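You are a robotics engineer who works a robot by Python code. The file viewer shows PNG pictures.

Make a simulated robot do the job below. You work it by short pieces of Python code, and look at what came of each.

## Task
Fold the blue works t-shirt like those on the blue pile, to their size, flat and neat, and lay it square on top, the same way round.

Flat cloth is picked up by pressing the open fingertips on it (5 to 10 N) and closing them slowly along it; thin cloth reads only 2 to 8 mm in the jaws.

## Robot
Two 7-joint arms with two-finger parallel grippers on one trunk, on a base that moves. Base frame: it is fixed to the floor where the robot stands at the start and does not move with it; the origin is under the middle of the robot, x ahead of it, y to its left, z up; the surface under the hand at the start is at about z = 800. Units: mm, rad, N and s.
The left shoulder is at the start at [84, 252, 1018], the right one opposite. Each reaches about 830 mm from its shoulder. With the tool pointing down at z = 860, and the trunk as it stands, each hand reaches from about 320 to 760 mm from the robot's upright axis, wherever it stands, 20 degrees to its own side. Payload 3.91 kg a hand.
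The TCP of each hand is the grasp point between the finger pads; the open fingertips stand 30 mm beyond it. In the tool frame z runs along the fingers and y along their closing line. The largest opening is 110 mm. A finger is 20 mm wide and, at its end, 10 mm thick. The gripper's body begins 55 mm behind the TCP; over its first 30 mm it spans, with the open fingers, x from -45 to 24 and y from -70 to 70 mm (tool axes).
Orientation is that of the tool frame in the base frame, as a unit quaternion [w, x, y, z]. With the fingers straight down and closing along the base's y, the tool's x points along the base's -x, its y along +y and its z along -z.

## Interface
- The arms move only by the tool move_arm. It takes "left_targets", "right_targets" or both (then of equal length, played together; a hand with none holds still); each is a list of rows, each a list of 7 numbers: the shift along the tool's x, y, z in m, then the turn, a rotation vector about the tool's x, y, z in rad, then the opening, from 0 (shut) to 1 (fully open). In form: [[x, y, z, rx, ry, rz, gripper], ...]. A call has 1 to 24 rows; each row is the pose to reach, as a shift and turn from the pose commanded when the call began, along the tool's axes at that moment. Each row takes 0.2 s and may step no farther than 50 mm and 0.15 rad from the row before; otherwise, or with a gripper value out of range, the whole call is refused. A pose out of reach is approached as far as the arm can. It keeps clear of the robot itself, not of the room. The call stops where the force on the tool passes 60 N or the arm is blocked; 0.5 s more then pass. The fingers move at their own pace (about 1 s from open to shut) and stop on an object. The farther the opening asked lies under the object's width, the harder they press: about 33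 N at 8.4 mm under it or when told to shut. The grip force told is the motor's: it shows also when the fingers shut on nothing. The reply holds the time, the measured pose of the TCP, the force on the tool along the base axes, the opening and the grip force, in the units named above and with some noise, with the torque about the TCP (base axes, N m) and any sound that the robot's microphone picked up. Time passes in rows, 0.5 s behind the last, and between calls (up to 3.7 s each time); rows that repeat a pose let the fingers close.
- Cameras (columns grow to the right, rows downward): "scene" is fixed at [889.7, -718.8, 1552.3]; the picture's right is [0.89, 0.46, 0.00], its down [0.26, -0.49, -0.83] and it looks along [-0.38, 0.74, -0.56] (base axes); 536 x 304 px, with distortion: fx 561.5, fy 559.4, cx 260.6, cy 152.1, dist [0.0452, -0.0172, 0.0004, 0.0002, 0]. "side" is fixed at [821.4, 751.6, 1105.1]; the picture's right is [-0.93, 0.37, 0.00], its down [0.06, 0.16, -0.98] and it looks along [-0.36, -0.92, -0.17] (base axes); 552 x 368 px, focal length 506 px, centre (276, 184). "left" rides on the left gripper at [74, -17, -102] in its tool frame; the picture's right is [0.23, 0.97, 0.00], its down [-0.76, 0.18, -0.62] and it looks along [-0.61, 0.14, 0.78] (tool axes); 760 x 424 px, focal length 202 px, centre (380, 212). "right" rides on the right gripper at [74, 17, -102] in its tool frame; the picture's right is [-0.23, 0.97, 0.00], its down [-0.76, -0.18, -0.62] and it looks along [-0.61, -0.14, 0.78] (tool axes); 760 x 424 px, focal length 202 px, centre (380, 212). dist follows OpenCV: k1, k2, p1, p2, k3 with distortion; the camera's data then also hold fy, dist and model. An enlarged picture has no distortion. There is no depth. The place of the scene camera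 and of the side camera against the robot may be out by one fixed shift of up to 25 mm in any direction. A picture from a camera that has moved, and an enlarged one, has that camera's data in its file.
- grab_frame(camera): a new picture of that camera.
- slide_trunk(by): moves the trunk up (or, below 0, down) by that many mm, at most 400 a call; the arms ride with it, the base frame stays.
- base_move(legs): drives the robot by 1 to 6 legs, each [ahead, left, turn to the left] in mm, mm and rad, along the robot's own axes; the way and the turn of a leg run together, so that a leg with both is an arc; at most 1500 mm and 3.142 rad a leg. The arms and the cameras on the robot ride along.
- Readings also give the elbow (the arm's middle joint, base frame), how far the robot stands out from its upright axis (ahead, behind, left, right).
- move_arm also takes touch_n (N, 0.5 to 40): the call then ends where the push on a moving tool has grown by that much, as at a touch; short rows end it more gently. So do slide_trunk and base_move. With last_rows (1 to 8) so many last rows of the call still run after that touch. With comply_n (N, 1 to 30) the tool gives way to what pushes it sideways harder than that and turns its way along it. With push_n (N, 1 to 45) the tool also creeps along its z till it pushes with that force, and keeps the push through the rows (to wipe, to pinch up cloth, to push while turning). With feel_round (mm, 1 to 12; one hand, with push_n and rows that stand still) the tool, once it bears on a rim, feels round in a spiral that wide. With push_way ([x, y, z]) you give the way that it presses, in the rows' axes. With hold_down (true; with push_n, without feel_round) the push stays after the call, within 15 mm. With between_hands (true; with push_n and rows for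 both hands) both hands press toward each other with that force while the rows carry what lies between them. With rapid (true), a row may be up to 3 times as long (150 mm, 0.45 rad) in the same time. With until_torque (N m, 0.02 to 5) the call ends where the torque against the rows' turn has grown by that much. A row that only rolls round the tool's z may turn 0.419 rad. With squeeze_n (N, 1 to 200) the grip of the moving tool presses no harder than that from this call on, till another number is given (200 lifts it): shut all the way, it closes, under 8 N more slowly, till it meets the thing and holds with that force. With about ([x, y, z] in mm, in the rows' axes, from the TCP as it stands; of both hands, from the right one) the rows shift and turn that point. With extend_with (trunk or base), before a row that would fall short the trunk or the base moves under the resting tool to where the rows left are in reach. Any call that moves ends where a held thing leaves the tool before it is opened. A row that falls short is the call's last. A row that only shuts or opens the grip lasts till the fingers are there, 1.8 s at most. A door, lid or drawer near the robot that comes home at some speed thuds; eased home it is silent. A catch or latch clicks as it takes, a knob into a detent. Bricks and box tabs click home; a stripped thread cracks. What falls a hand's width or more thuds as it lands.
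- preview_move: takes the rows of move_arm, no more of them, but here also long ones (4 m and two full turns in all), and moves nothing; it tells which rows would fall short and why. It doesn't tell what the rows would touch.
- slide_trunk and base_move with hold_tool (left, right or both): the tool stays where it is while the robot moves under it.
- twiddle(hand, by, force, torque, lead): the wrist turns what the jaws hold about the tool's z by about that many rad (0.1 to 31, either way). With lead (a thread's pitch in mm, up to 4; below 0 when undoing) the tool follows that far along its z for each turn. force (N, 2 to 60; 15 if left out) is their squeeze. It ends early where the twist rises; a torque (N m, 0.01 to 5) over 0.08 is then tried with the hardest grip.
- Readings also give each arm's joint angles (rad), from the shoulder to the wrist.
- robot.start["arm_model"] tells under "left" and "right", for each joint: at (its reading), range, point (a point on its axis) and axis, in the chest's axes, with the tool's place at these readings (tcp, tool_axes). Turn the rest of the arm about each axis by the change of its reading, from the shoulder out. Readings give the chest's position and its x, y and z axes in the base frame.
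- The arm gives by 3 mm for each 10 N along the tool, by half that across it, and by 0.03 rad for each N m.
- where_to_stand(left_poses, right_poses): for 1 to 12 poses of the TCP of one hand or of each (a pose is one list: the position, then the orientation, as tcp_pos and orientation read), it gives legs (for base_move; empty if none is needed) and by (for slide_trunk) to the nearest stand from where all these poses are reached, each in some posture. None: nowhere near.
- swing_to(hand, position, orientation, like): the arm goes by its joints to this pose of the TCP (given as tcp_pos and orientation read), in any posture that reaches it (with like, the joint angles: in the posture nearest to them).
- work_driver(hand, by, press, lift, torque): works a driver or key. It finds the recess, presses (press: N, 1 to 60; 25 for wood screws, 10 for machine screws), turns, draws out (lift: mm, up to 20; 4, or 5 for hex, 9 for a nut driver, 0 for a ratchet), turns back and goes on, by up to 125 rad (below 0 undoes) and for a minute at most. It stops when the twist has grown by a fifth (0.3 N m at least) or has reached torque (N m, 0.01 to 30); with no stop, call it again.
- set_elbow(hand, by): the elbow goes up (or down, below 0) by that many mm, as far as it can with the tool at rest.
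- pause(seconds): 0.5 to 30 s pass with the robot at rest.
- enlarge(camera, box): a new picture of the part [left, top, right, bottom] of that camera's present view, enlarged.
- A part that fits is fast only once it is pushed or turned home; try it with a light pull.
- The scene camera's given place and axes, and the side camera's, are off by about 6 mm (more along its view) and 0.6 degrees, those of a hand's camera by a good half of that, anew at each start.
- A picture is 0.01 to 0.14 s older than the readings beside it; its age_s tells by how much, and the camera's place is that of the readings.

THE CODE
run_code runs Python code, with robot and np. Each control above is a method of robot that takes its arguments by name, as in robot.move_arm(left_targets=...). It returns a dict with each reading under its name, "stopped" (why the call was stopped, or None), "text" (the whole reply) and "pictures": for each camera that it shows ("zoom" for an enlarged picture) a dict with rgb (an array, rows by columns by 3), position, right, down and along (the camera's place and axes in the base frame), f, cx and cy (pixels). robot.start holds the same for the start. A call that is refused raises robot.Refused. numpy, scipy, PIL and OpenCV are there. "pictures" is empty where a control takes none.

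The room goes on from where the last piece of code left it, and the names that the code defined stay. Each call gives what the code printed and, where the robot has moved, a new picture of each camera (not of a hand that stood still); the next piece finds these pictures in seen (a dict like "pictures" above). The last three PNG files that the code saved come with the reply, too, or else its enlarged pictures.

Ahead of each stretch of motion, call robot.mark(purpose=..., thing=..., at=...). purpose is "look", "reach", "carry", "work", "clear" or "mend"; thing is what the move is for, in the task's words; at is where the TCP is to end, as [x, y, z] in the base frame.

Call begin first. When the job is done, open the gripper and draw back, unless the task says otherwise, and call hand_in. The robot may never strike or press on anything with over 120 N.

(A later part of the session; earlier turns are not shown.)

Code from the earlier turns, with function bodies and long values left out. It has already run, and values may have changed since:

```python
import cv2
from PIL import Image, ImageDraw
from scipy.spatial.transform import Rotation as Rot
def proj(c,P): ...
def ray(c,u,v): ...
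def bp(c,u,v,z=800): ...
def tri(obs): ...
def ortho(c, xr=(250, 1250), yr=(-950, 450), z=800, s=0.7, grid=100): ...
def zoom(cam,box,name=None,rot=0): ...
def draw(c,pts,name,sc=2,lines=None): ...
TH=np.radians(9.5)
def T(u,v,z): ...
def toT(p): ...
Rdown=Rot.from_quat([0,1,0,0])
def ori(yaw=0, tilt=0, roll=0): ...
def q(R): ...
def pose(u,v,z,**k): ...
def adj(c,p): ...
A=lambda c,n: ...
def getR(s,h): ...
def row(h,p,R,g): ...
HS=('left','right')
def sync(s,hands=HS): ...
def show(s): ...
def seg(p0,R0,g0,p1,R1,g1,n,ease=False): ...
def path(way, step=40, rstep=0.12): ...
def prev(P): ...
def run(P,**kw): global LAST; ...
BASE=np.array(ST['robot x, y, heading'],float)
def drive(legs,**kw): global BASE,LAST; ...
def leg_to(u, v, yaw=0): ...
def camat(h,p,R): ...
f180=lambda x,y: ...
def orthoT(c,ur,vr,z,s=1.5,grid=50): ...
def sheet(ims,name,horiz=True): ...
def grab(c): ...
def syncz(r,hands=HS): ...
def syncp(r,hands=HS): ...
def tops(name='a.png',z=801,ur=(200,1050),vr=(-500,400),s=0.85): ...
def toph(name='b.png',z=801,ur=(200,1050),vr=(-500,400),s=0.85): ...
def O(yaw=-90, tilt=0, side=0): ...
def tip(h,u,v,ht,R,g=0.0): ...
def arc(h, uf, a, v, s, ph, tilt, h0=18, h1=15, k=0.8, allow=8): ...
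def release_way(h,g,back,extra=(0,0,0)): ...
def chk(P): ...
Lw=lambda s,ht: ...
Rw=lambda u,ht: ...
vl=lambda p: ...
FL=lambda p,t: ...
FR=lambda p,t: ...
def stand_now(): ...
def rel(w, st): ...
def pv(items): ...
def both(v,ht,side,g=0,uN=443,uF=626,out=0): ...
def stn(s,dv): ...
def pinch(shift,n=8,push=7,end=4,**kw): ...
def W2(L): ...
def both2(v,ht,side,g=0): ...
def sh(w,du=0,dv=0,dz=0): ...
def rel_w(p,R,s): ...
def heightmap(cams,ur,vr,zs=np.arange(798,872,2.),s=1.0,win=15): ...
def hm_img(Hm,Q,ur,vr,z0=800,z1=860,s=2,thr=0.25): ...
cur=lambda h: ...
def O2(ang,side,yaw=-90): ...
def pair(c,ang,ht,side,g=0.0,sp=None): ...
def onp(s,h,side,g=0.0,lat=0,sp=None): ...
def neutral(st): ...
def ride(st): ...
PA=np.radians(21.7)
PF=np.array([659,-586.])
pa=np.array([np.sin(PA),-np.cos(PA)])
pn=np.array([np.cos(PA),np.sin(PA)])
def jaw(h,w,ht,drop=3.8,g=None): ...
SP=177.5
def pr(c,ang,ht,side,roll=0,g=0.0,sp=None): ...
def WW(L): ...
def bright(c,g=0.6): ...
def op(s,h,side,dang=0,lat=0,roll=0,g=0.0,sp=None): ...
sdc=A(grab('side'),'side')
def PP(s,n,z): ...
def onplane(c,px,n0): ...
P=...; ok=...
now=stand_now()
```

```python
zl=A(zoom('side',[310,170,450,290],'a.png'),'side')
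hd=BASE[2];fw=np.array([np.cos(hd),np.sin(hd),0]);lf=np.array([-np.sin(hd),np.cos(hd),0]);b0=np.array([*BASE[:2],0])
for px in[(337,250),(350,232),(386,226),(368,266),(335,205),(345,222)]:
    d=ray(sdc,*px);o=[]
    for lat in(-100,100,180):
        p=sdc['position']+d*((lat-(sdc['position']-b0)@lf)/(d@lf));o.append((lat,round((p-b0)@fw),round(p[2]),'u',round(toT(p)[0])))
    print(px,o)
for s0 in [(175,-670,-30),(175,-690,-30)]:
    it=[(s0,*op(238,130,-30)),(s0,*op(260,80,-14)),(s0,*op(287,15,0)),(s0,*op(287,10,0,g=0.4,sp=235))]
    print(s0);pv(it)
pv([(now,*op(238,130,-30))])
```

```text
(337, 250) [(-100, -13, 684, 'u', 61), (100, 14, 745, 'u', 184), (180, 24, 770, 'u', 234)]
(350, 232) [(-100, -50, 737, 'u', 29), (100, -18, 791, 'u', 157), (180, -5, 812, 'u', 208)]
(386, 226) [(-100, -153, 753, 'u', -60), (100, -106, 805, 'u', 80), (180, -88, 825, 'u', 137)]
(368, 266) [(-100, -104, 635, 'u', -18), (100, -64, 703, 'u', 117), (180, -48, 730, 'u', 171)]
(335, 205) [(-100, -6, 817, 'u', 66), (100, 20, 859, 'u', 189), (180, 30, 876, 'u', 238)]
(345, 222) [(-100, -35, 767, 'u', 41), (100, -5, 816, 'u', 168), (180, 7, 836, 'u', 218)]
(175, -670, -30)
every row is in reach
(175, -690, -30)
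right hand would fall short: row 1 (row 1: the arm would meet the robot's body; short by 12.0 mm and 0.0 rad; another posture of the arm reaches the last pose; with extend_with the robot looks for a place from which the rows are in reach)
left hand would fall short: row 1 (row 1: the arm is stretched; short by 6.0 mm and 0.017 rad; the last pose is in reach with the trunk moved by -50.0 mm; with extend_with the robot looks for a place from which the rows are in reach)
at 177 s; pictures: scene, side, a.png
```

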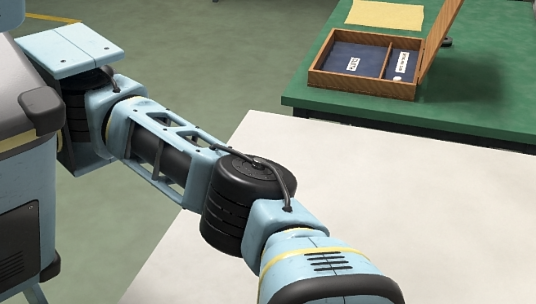

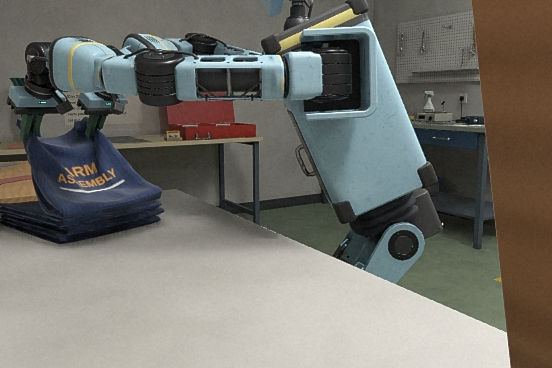

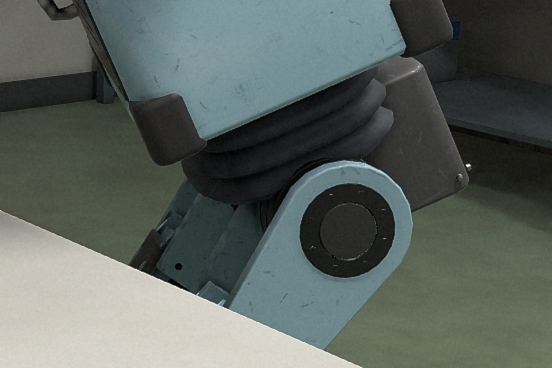

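```python
P=path(WW([op(236,133,-32.5)]),step=12)
if chk(P):
    r=run(P)
    r=drive([leg_to(174,-662,-30)],hold_tool='both');syncp(r);print(stand_now())
    P=path(WW([op(258,88,-18),op(274,50,-8)]),step=10)
    if chk(P):
        r=run(P)
        zs=A(zoom('side',[0,150,180,255]),'side');bright(zs,0.7).save('a.png')
        a=zoom('left',[160,0,660,300]);b=zoom('right',[160,0,660,300])
        sheet([Image.fromarray(a['rgb']).rotate(180),Image.fromarray(b['rgb']).rotate(180)],'b.png',False)
```

```text
4 every row is in reach
left uvz [ 822.5 -758.7 1008.3] err [-0.1 -1.2 -0.5] 0.002 F [-0.5, 0.0, 0.1] w 8.1 g 6.7 elb [ 572. -442. 1154.]
right uvz [ 657.4 -823.3 1009.8] err [-0.4 -0.2 -1. ] 0.008 F [0.9, 1.3, 0.4] w 7.7 g 11.4 elb [ 337. -837. 1228.]
stopped None t 178.1 base [192.8, -412.5, -0.361] chest [230.1, -426.2, 1171.5]
left uvz [ 822.5 -759.7 1008.1] err [ 0.1 -2.2 -0.7] 0.008 F [-0.5, 0.1, -0.4] w 8.1 g 7.3 elb [ 669. -384. 1117.]
right uvz [ 658.1 -824.2 1009.6] err [ 0.4 -1.  -1.2] 0.007 F [1.1, 1.2, 0.0] w 7.7 g 11.5 elb [ 401. -934. 1243.]
stopped None t 182.5 base [260.6, -568.6, -0.359] chest [298.1, -584.8, 1170.0]
(np.float64(163.1799590682212), np.float64(-603.8133991213624), np.float64(-30.069184845196553))
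10 every row is in reach
left uvz [ 842.  -803.4  930.4] err [0.7 0.6 0.2] 0.007 F [-0.1, 0.0, 0.1] w 8.1 g 8.1 elb [ 651. -529. 1119.]
right uvz [ 675.8 -868.8  931.6] err [-0.6  0.7 -0.6] 0.009 F [0.4, 0.2, -0.4] w 7.7 g 11.6 elb [ 395. -983. 1173.]
stopped None t 185.0 base [260.6, -568.6, -0.359] chest [298.0, -584.5, 1170.0]
at 185 s; pictures: scene, right, left, side, a.png, b.png
```

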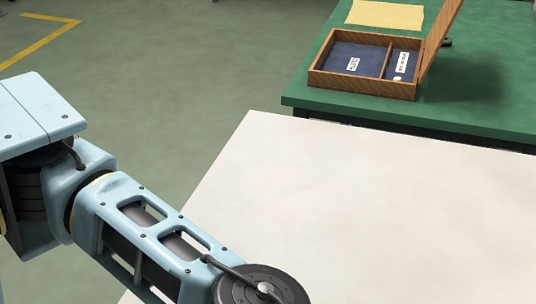

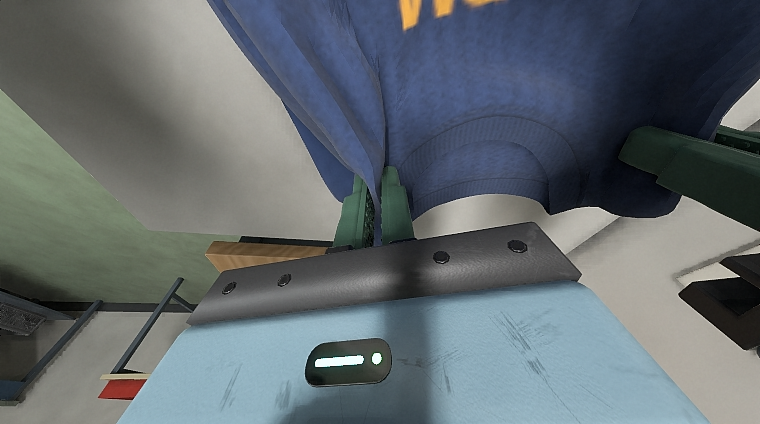

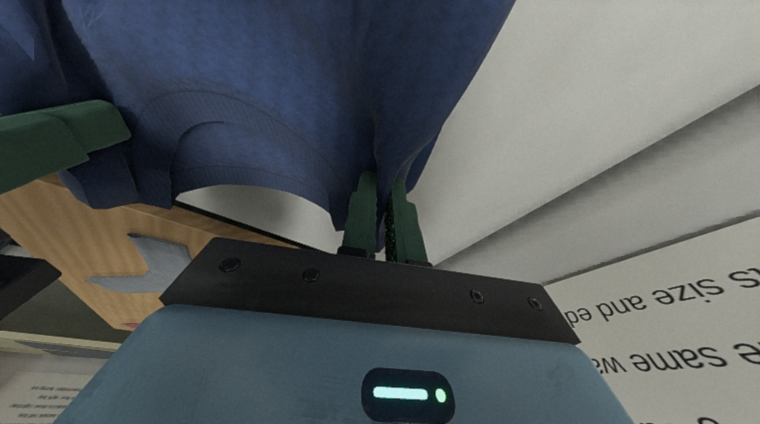

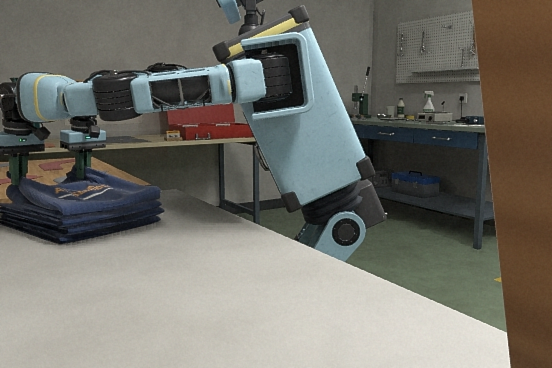

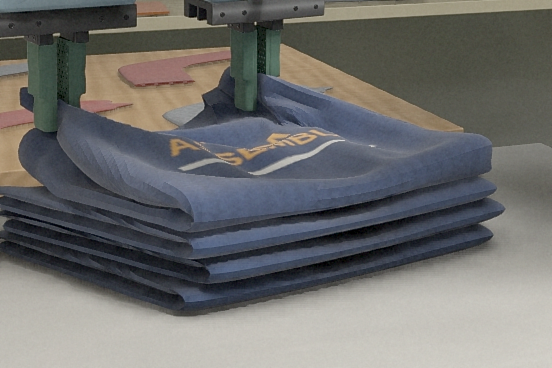

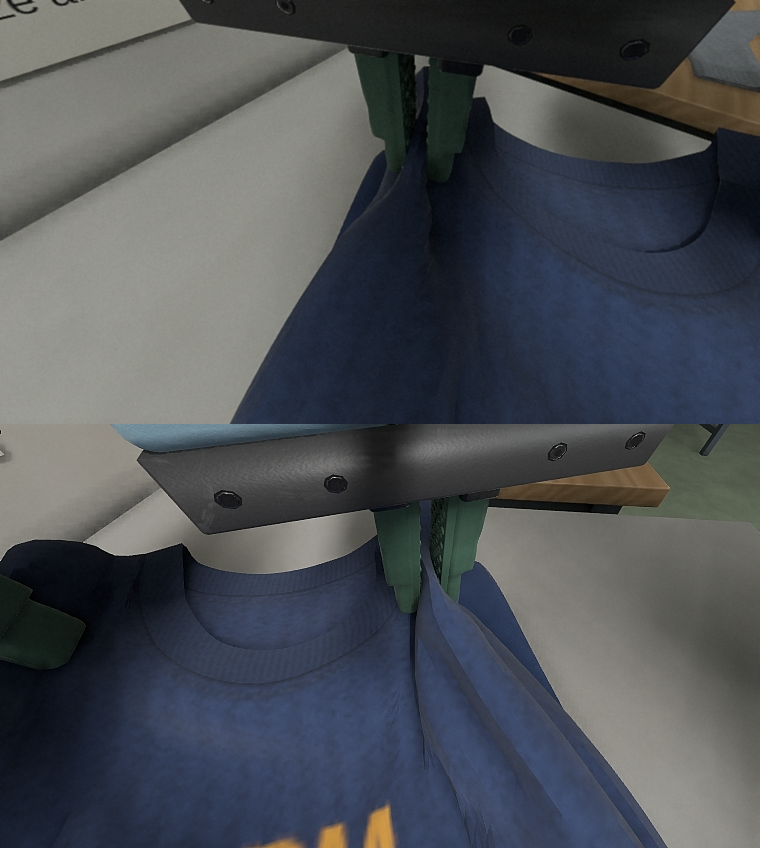

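```python
robot.mark(purpose='clear',thing='blue works t-shirt',at=list(T(*(PF+pa*281),990)))
L=[op(281,43,-6),op(281,43,-6,g=0.3,sp=SP+18),op(281,43,-6,g=0.6,sp=SP+32),op(281,44,-6,g=0.72,sp=SP+36),op(281,46,-6,g=0.72,sp=SP+36),op(283,75,-6,g=0.72,sp=SP+36),op(283,120,-8,g=0.72,sp=SP+36)]
P=path(WW(L),step=25)
if chk(P):
    r=run(P)
    zs=A(zoom('side',[0,150,180,255]),'side');bright(zs,0.7).save('a.png')
    ZA=zoom('left',[120,0,560,260]);ZB=zoom('right',[220,0,660,260])
    sheet([bright(ZA,0.8).rotate(180),bright(ZB,0.8).rotate(180)],'b.png',False)
```

```text
9 every row is in reach
left uvz [ 862.  -805.3 1000.5] err [0.7 0.4 0.3] 0.006 F [-0.2, -0.2, 0.2] w 79.5 g 0.0 elb [ 643. -556. 1159.]
right uvz [ 662.9 -884.2 1002.2] err [-0.   0.3 -0. ] 0.01 F [0.4, 0.2, -0.2] w 78.8 g 0.0 elb [  381. -1005.  1212.]
stopped None t 187.5 base [260.6, -568.6, -0.359] chest [298.2, -584.8, 1170.0]
at 188 s; pictures: scene, right, left, side, a.png, b.png
```

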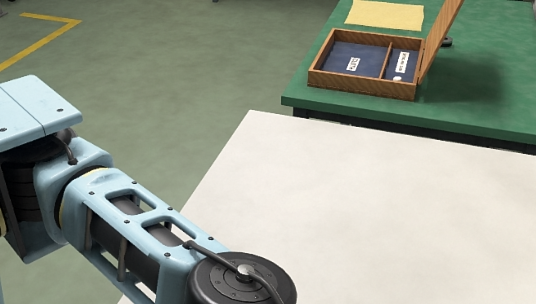

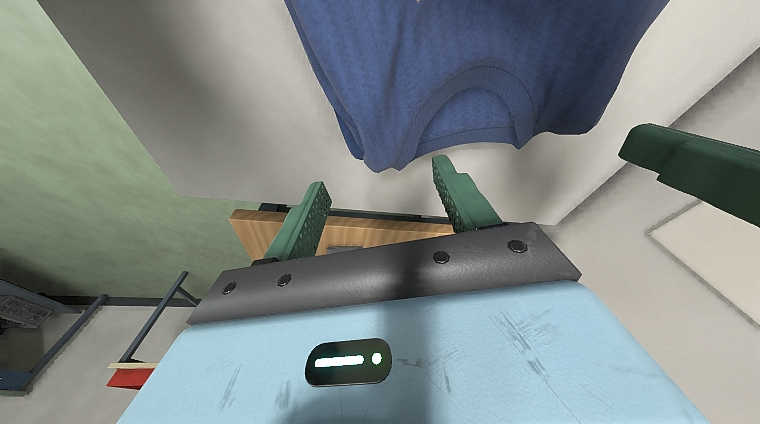

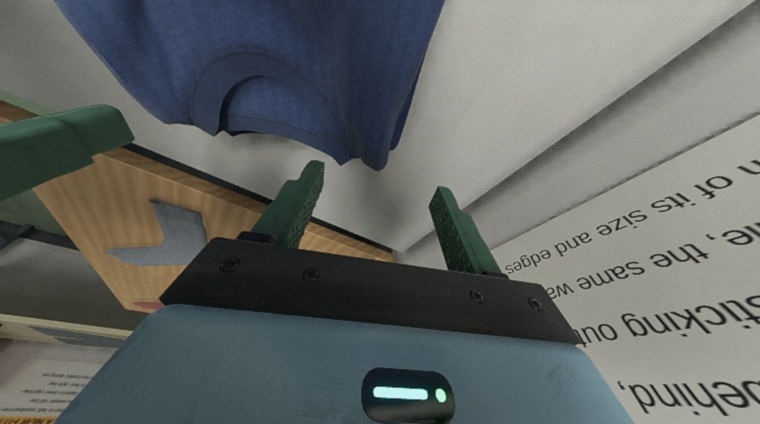

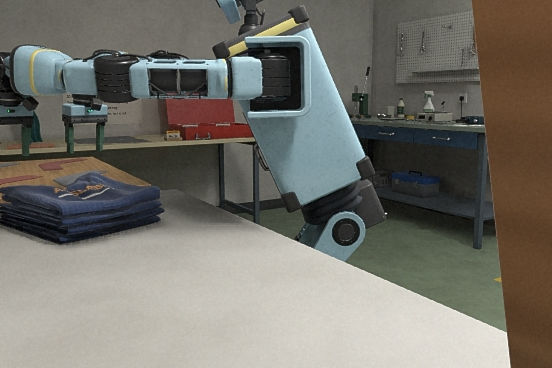

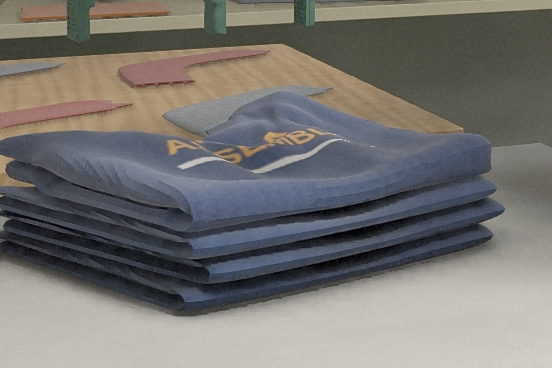

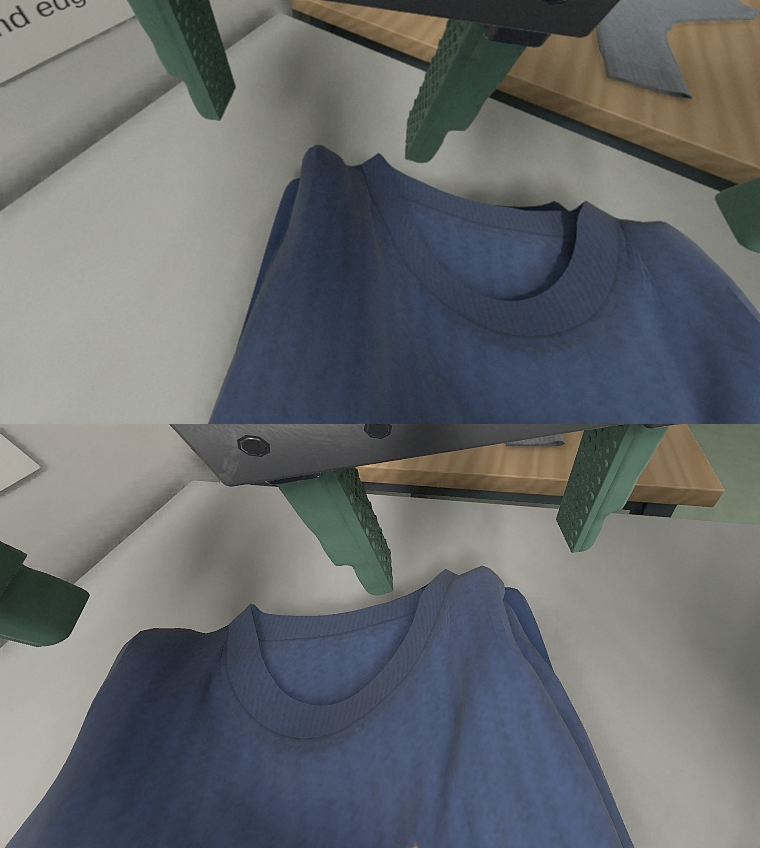

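```python
def toP(p):
    t=toT(p);return np.array([(t[:2]-PF)@pa,(t[:2]-PF)@pn,t[2]])
def orthoP(c,z,sr=(-40,400),nr=(-190,190),s=1.8,g=0.75):
    W=int((sr[1]-sr[0])*s);H=int((nr[1]-nr[0])*s)
    S_=sr[0]+(np.arange(W)+.5)/s;N_=nr[1]-(np.arange(H)+.5)/s
    NN,SS=np.meshgrid(N_,S_,indexing='ij');UU=PF[0]+pa[0]*SS+pn[0]*NN;VV=PF[1]+pa[1]*SS+pn[1]*NN
    Pw=np.stack([UU*np.cos(TH)-VV*np.sin(TH),UU*np.sin(TH)+VV*np.cos(TH),np.full_like(UU,z)],-1)
    uv=np.nan_to_num(proj(c,Pw),nan=-1e4).astype(np.float32)-0.5
    im=bright({'rgb':cv2.remap(c['rgb'],uv[...,0],uv[...,1],cv2.INTER_CUBIC)},g);d=ImageDraw.Draw(im,'RGBA')
    for x in range(int(np.ceil(sr[0]/50))*50,sr[1],50): d.line([((x-sr[0])*s,0),((x-sr[0])*s,H)],fill=(255,255,0,50));d.text(((x-sr[0])*s+2,2),str(x),fill=(255,0,0))
    for y in range(int(np.ceil(nr[0]/50))*50,nr[1],50): d.line([(0,(nr[1]-y)*s),(W,(nr[1]-y)*s)],fill=(255,255,0,50));d.text((2,(nr[1]-y)*s),str(y),fill=(255,0,0))
    d.line([((a_-sr[0])*s,(nr[1]-b_)*s) for a_,b_ in[(0,139),(340,139),(340,-139),(0,-139),(0,139)]],fill=(0,255,0,200))
    return im
fA=lambda x,y:(ZA,760-x,424-y);fB=lambda x,y:(ZB,760-x,424-(y-424))
for n,o in{'far collar pt':[fA(380,154),fB(252,604)],'near collar pt':[fA(584,201),fB(446,569)],'front collar':[fA(515,300),fB(325,705)],'far corner':[fA(318,146),fB(140,631)],'near corner':[fA(665,223),fB(484,567)],'band':[fA(510,337),fB(315,739)]}.items():
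    p,e=tri(o);print(n,toP(p).round(),e)
sheet([orthoP(ZA,880,sr=(150,400)),orthoP(ZB,880,sr=(150,400)),orthoP(ZA,852,sr=(150,400)),orthoP(ZB,852,sr=(150,400))],'a.png')
z6=A(zoom('side',[0,165,92,235]),'side');z7=A(zoom('side',[50,160,165,235]),'side');sheet([bright(z6),bright(z7)],'b.png')
```

```text
far collar pt [364.  65. 853.] [array([-0.8,  4.1]), array([-0.2, -4.5])]
near collar pt [358. -93. 854.] [array([-0.3,  3.7]), array([-0.5, -3.3])]
front collar [264. -11. 884.] [array([0.1, 4.5]), array([-0. , -4.3])]
far corner [339. 115. 883.] [array([-1.2,  5.1]), array([ 0.2, -6.1])]
near corner [ 335. -121.  879.] [array([-0.1,  3. ]), array([-0.5, -2.5])]
band [248.  -6. 881.] [array([0.2, 7.7]), array([ 0.3, -7.5])]
at 188 s; pictures: a.png, b.png
```

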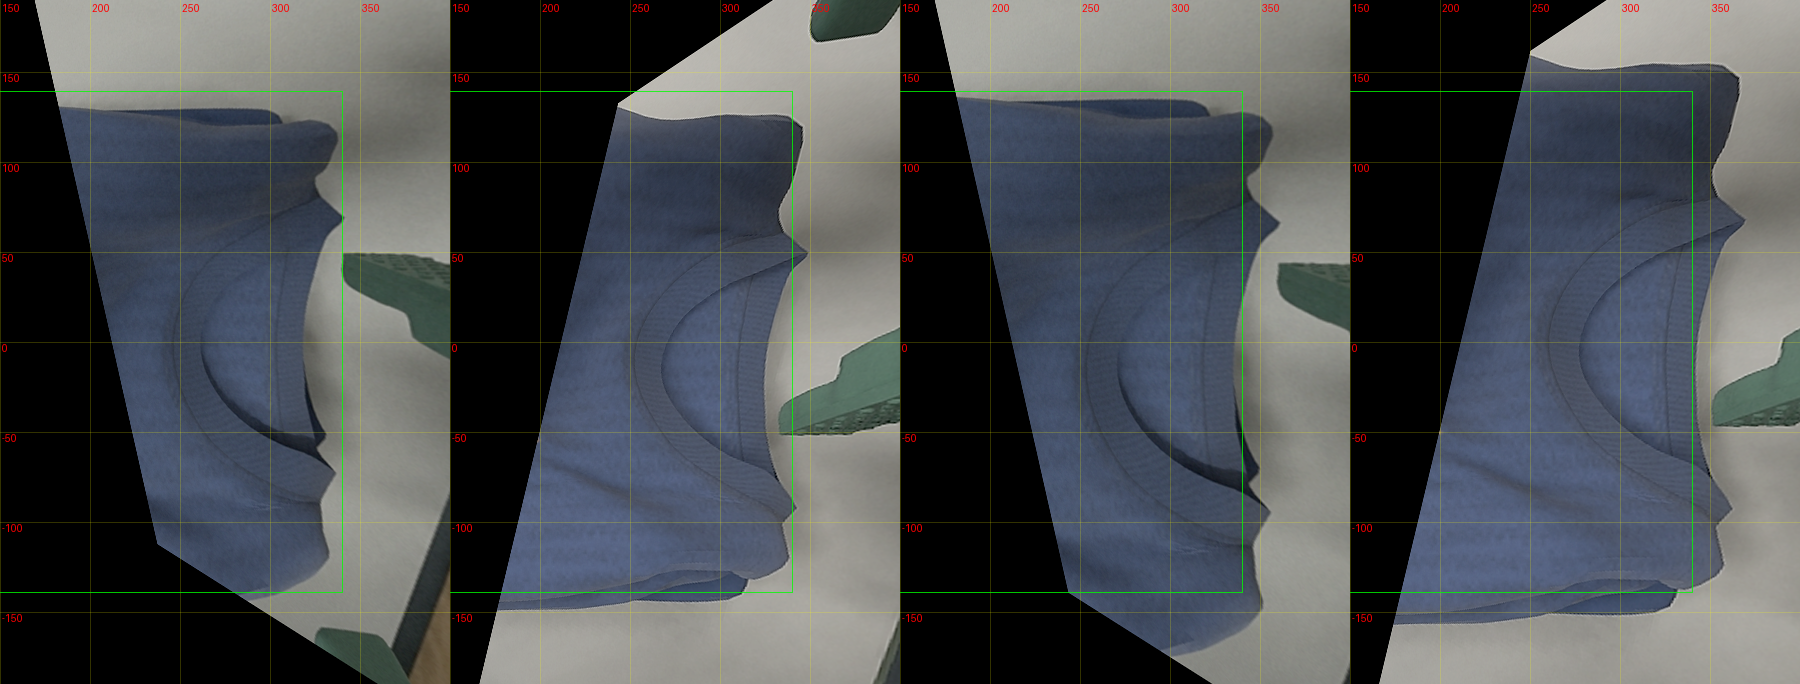

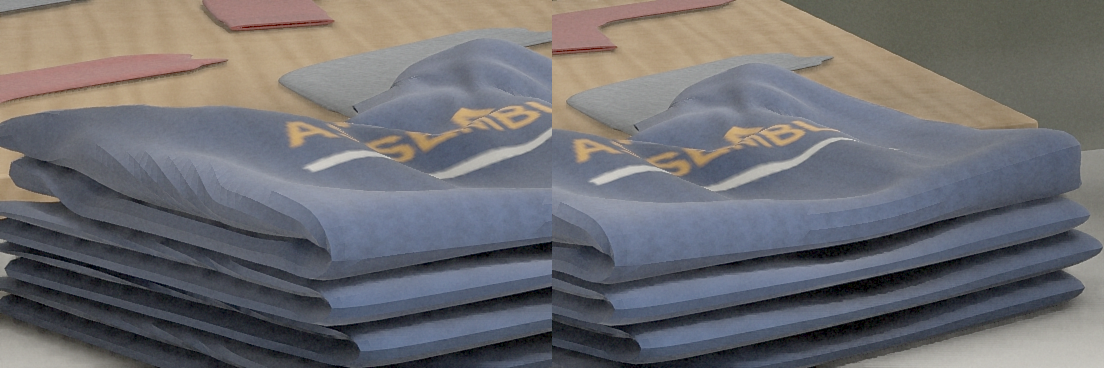

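```python
for nm,c_,px,ns in[('far hump',z6,(140,106),(80,105)),('far top edge',z6,(60,165),(122,)),('far bottom corner top',z6,(20,158),(130,)),('far bottom corner low',z6,(20,190),(130,)),('pile far top',z6,(20,203),(135,)),('far fold top',z6,(322,195),(130,)),('far fold low',z6,(325,278),(130,)),('pile fold far',z6,(328,295),(139,)),
  ('near hump',z7,(200,63),(-90,-115)),('near mid',z7,(390,128),(-125,)),('near fold top',z7,(515,135),(-135,)),('near fold low',z7,(525,185),(-140,)),('pile near',z7,(535,213),(-139,))]:
    print(nm,[onplane(c_,px,n) for n in ns])
ur,vr=(560,930),(-1000,-740)
Hm,Q=heightmap([ZA,ZB],ur,vr,zs=np.arange(840,920,2.));hm_img(Hm-50,Q,ur,vr,thr=0.15).save('a.png')
```

```text
far hump [(254, 910), (203, 918)]
far top edge [(249, 889)]
far bottom corner top [(270, 891)]
far bottom corner low [(274, 875)]
pile far top [(264, 871)]
far fold top [(7, 904)]
far fold low [(10, 869)]
pile fold far [(-8, 866)]
near hump [(233, 924), (272, 918)]
near mid [(108, 893)]
near fold top [(14, 897)]
near fold low [(14, 869)]
pile near [(6, 854)]
at 188 s; pictures: a.png
```

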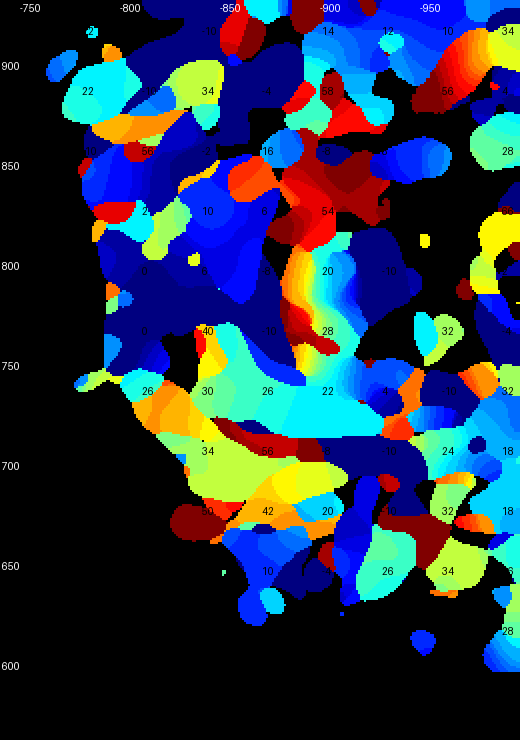

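```python
def OP(yaw=0,tilt=0,side=0): return Rot.from_euler('z',TH+PA)*Rot.from_euler('y',-np.radians(tilt))*Rot.from_euler('x',np.radians(side))*Rot.from_euler('z',np.radians(yaw))*Rdown
def tp(h,s,n,ht,R,g): return tip(h,*(PF+pa*s+pn*n),50+ht,R,g)
robot.mark(purpose='work',thing='blue works t-shirt: smooth the shoulders outward',at=list(PP(252,120,892)))
g3=70/110;RL=OP(0,10);RR_=OP(0,0)
W={'left':[tp('left',262,108,100,OP(-30,8),g3),tp('left',252,104,70,RL,g3),tp('left',252,104,24,RL,g3)],'right':[tp('right',262,-112,100,OP(-30,0),g3),tp('right',252,-108,70,RR_,g3),tp('right',252,-108,24,RR_,g3)]}
P=path(W,step=16)
ok=chk({'left':P['left']+[tp('left',252,124,8,RL,g3),tp('left',252,124,110,RL,g3)],'right':P['right']+[tp('right',252,-122,8,RR_,g3),tp('right',252,-122,110,RR_,g3)]})
if ok:
    r=run(P)
    r=run({h:[P[h][-1]]*7 for h in HS},push_n=3);syncz(r)
    zs=A(zoom('side',[0,150,180,255]),'side');bright(zs,0.7).save('a.png')
    ZA=zoom('left',[160,0,600,280]);ZB=zoom('right',[160,0,600,280])
    sheet([bright(ZA,0.8).rotate(180),bright(ZB,0.8).rotate(180)],'b.png',False)
```

```text
19 every row is in reach
left uvz [ 844.  -783.5  904.6] err [-0.   0.1  0.6] 0.008 F [0.6, 0.0, 1.3] w 70.5 g 0.0 elb [ 647. -536. 1110.]
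right uvz [ 651.2 -859.5  907.7] err [-0.7  0.5  1.2] 0.007 F [0.3, 0.0, 2.0] w 69.7 g 0.2 elb [  384. -1006.  1147.]
stopped None t 191.8 base [260.6, -568.6, -0.359] chest [297.9, -584.6, 1169.6]
left uvz [ 845.  -783.2  901.9] err [ 1.   0.6 -2.1] 0.009 F [0.3, 0.1, 1.9] w 69.4 g 0.0 elb [ 646. -537. 1109.]
right uvz [ 651.1 -859.2  906.9] err [-0.8  0.8  0.4] 0.007 F [0.5, 0.0, 2.5] w 69.7 g 0.0 elb [  384. -1006.  1147.]
stopped None t 193.9 base [260.6, -568.6, -0.359] chest [297.8, -584.7, 1169.6]
at 194 s; pictures: scene, right, left, side, a.png, b.png
```

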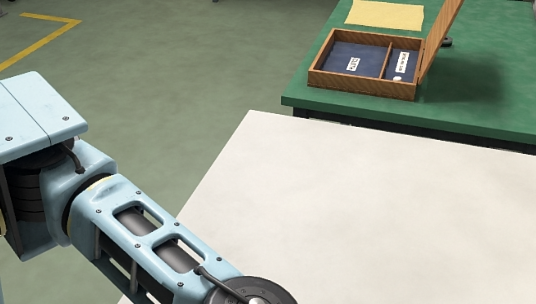

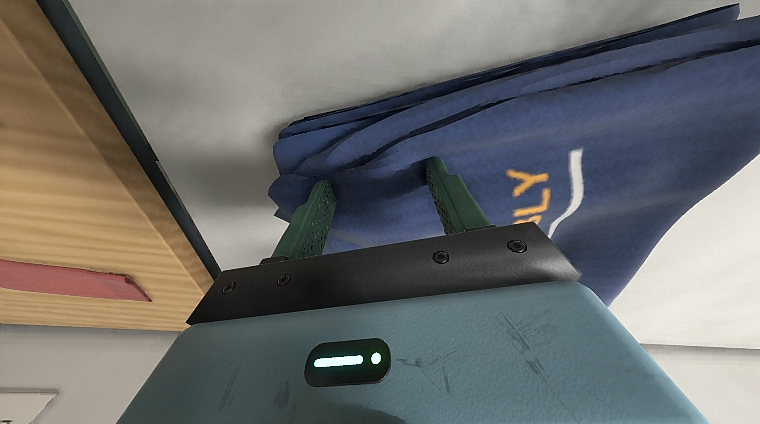

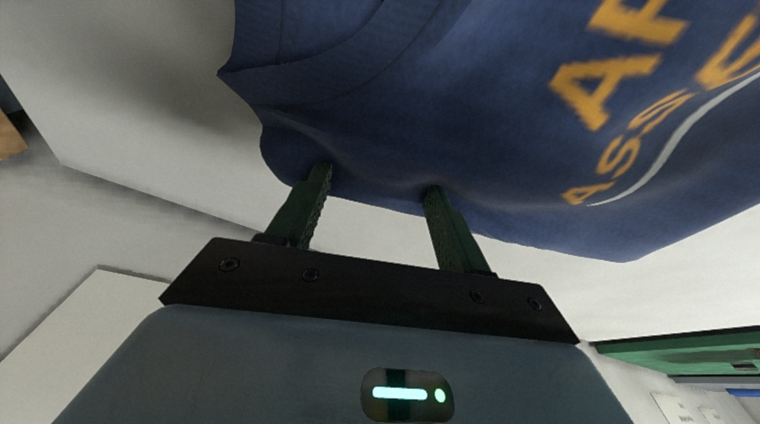

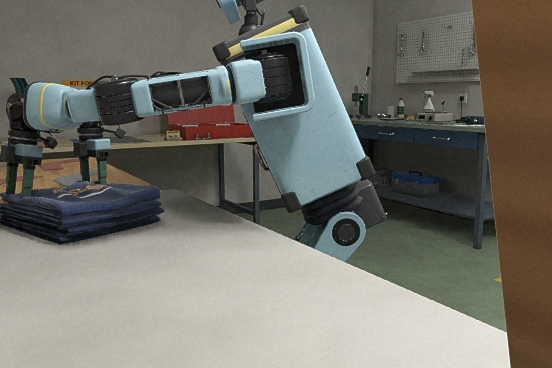

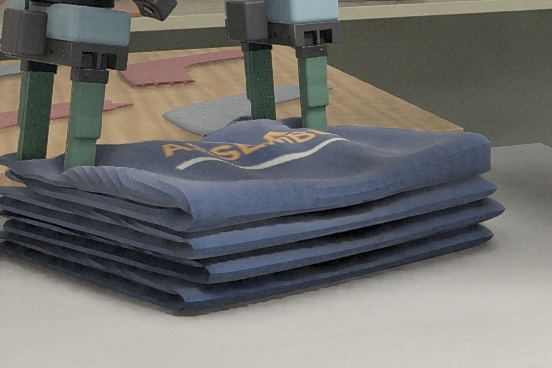

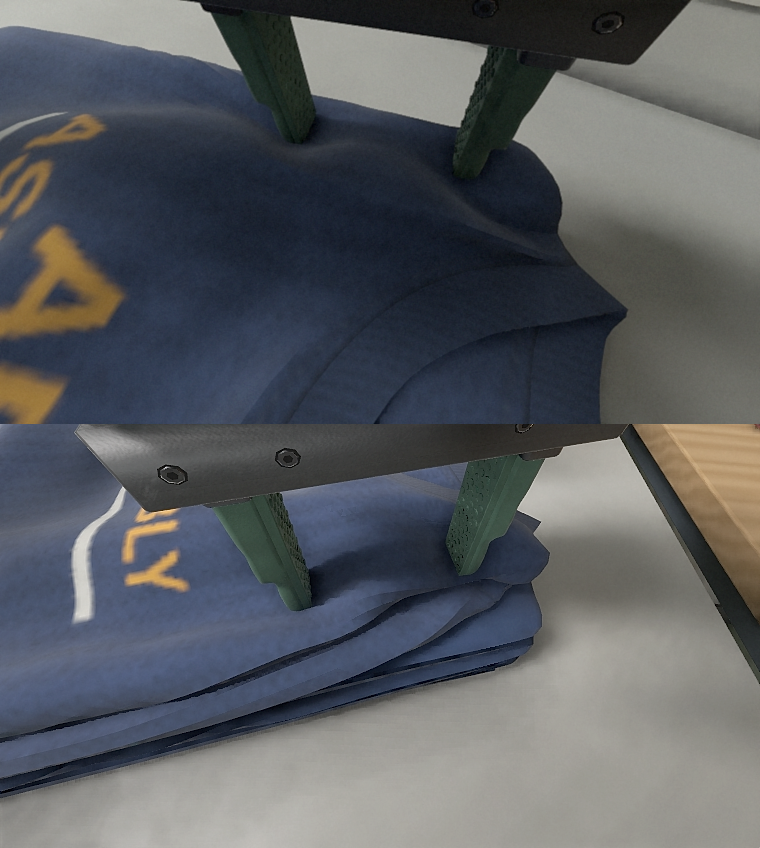

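```python
def shn(w,dn,ds=0,dz=0): return (w[0]+T(*(pn*dn+pa*ds),dz),w[1],w[2])
wl,wr=cur('left'),cur('right')
P={'left':[wl]+seg(*wl,*shn(wl,17),7),'right':[wr]+seg(*wr,*shn(wr,-17),7)}
r=run(P,push_n=4);syncz(r)
zs=A(zoom('side',[0,150,180,255]),'side');bright(zs,0.7).save('a.png')
ZA=zoom('left',[160,0,600,280]);ZB=zoom('right',[160,0,600,280])
sheet([bright(ZA,0.8).rotate(180),bright(ZB,0.8).rotate(180)],'b.png',False)
```

```text
left uvz [ 860.9 -776.7  899.2] err [ 1.   0.8 -2.1] 0.007 F [-0.7, -1.0, 1.5] w 69.6 g 0.0 elb [ 644. -544. 1109.]
right uvz [ 635.8 -865.2  904.3] err [-0.4  1.1 -1.9] 0.006 F [1.7, 1.2, 2.4] w 69.8 g 0.0 elb [  374. -1022.  1147.]
stopped None t 196.1 base [260.6, -568.6, -0.359] chest [297.7, -584.6, 1169.6]
at 196 s; pictures: scene, right, left, side, a.png, b.png
```

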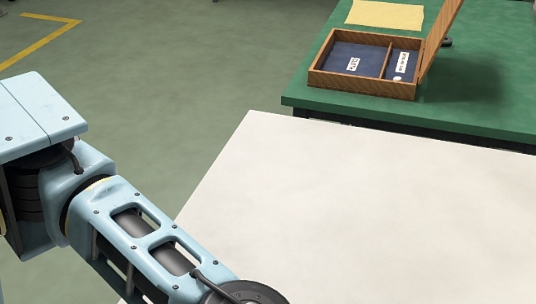

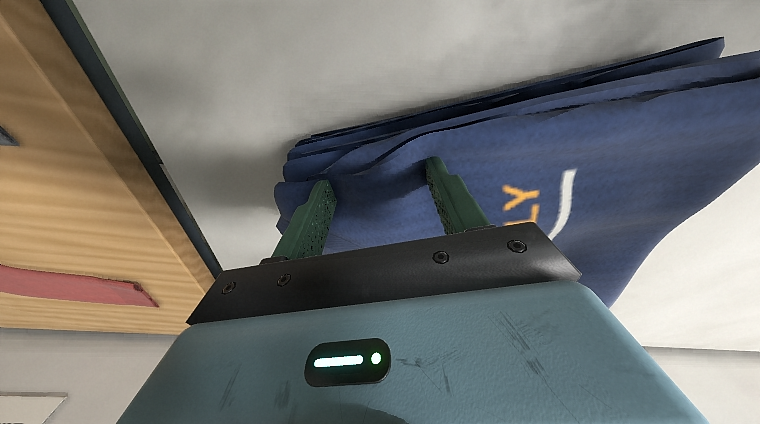

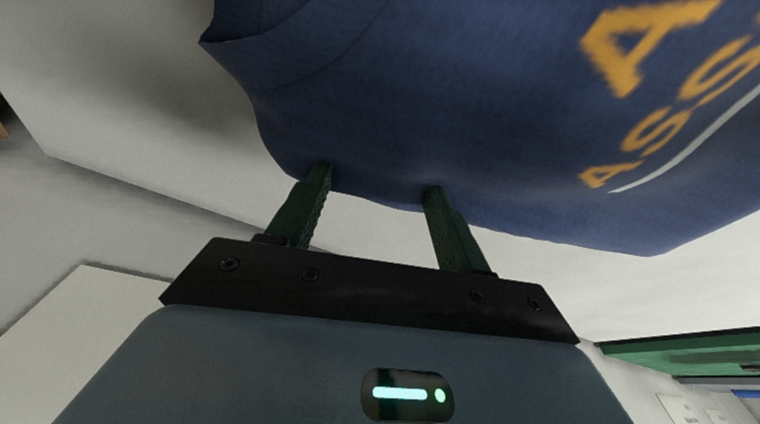

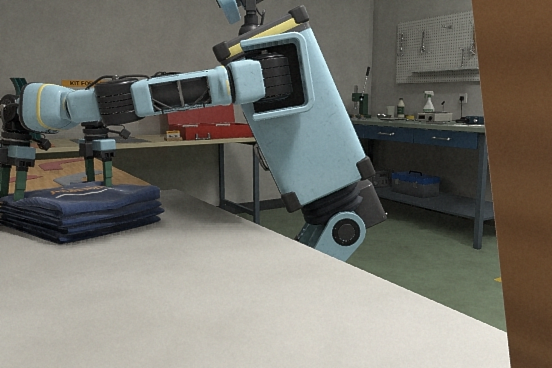

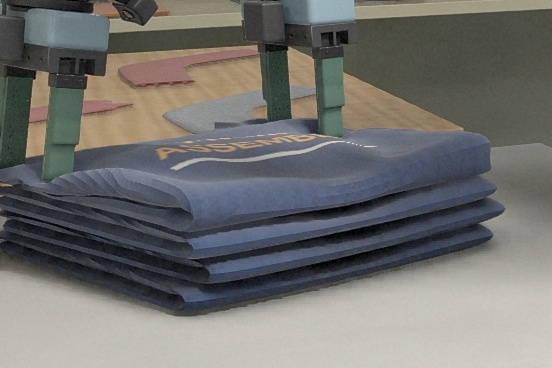

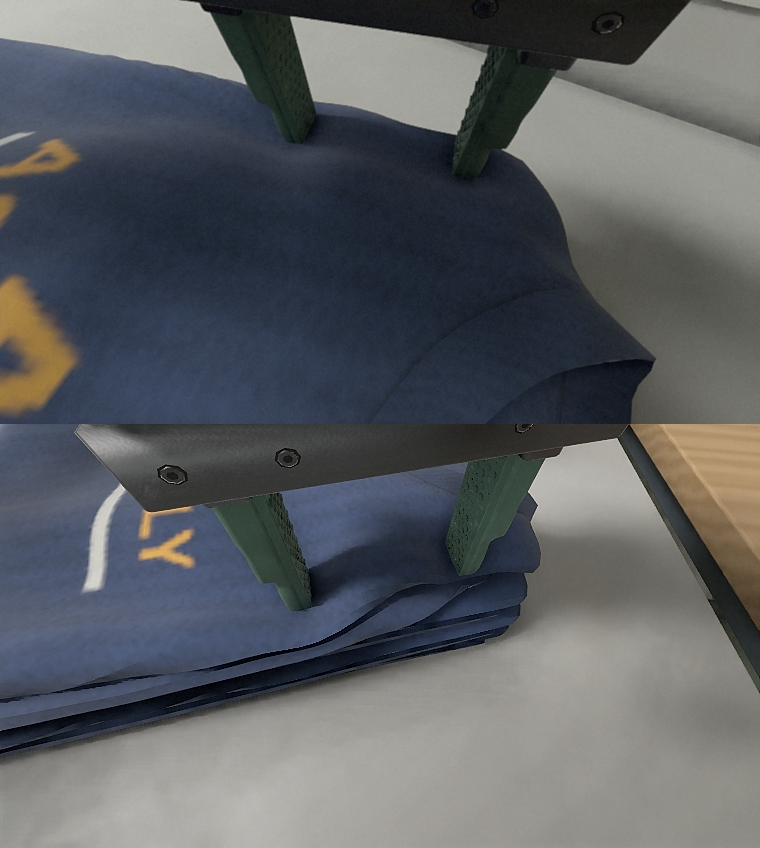

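```python
robot.mark(purpose='clear',thing='blue works t-shirt',at=list(PP(190,110,1110)))
W={'left':[shn(cur('left'),-1,0,14),shn(cur('left'),-3,0,55),tp('left',190,110,235,OP(0,10),1.0)],'right':[shn(cur('right'),0,0,14),shn(cur('right'),0,0,55),tp('right',215,-130,235,OP(0,8),1.0)]}
P=path(W,step=25)
if chk(P):
    r=run(P)
    z6=A(zoom('side',[0,165,92,235]),'side');z7=A(zoom('side',[50,160,165,235]),'side');sheet([bright(z6),bright(z7)],'b.png')
    ZA=grab('left');ZB=zoom('right',[180,0,580,260])
    sheet([orthoP(ZA,885),orthoP(ZB,885)],'a.png');bright(ZB,0.8).rotate(180).save('c.png')
```

```text
10 every row is in reach
left uvz [ 826.8 -723.2 1114.9] err [ 0.1  0.6 -0.1] 0.01 F [0.3, -0.7, -0.2] w 109.8 g 0.1 elb [ 666. -470. 1210.]
right uvz [ 613.4 -834.7 1116.9] err [-0.5  0.6 -0.3] 0.005 F [-0.1, -0.3, -0.3] w 110.0 g 0.0 elb [  352. -1035.  1254.]
stopped None t 198.7 base [260.5, -568.6, -0.359] chest [297.3, -584.3, 1171.3]
at 199 s; pictures: scene, right, left, side, b.png, a.png, c.png
```

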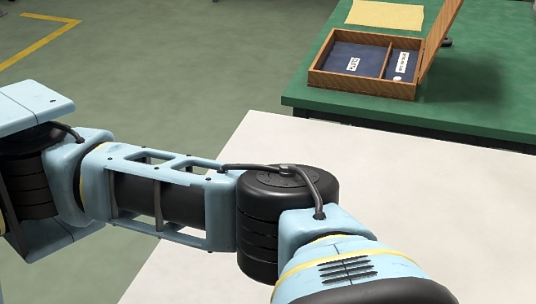

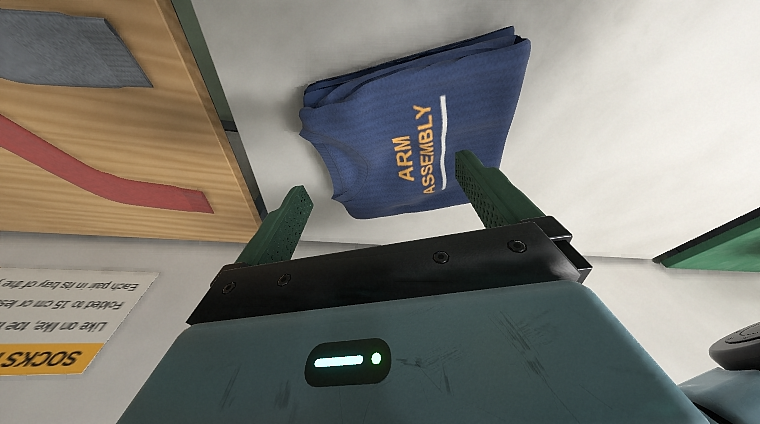

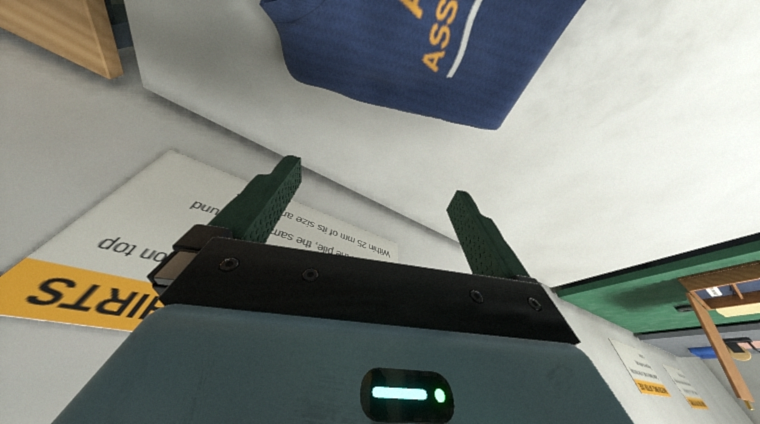

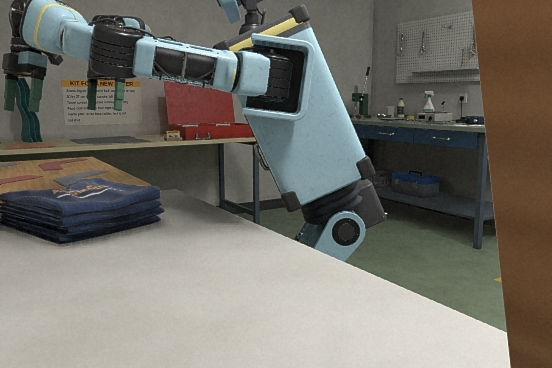

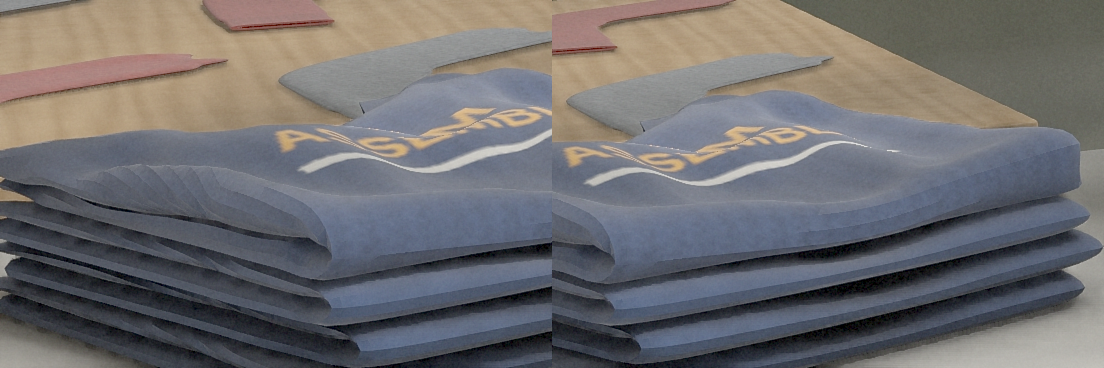

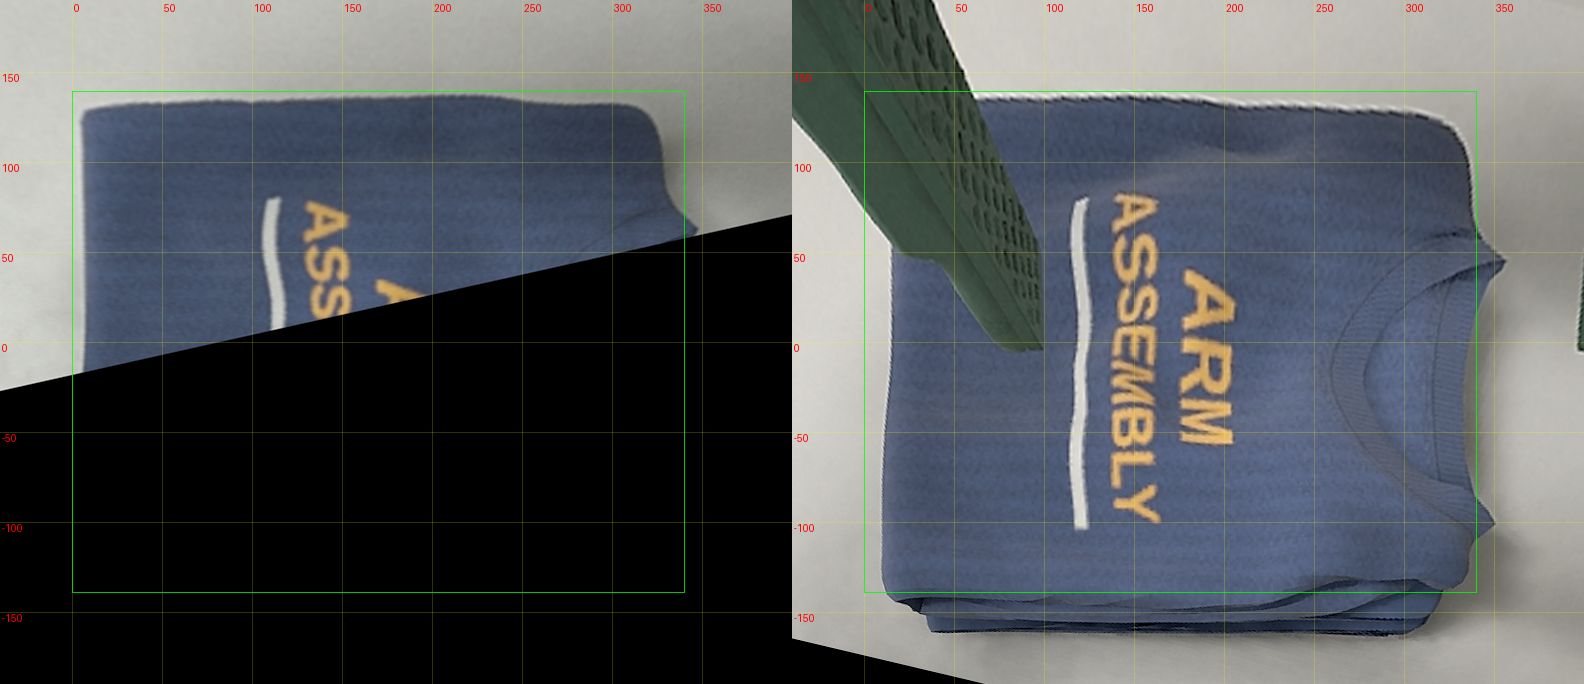

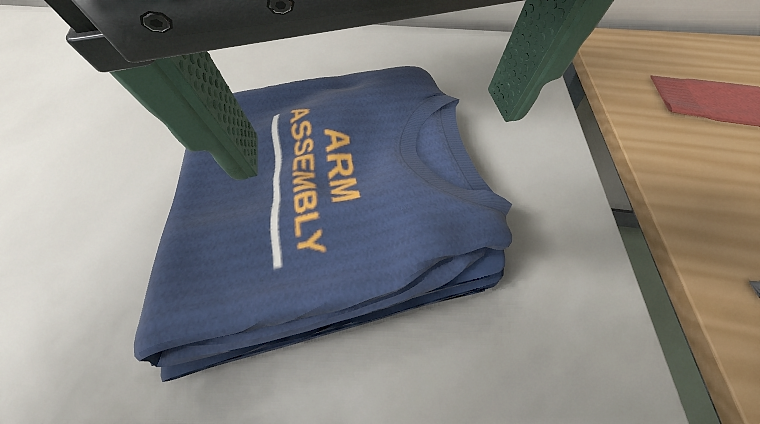

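```python
from PIL import Image
ims=[]
for c in ['scene','side','left','right']:
    r=robot.grab_frame(camera=c)
    p=r['pictures'][c] if c in r['pictures'] else list(r['pictures'].values())[0]
    ims.append(Image.fromarray(np.asarray(p['rgb']).astype('uint8')))
W=ims[2].width+ims[3].width
H=max(ims[0].height,ims[1].height)+ims[2].height
S=Image.new('RGB',(W,H))
S.paste(ims[0],(0,0)); S.paste(ims[1],(ims[2].width,0))
y=max(ims[0].height,ims[1].height)
S.paste(ims[2],(0,y)); S.paste(ims[3],(ims[2].width,y))
S.save('final_all.png')
print(r['text'][:1500])
```

```text
taken
at 199 s; pictures: final_all.png
```

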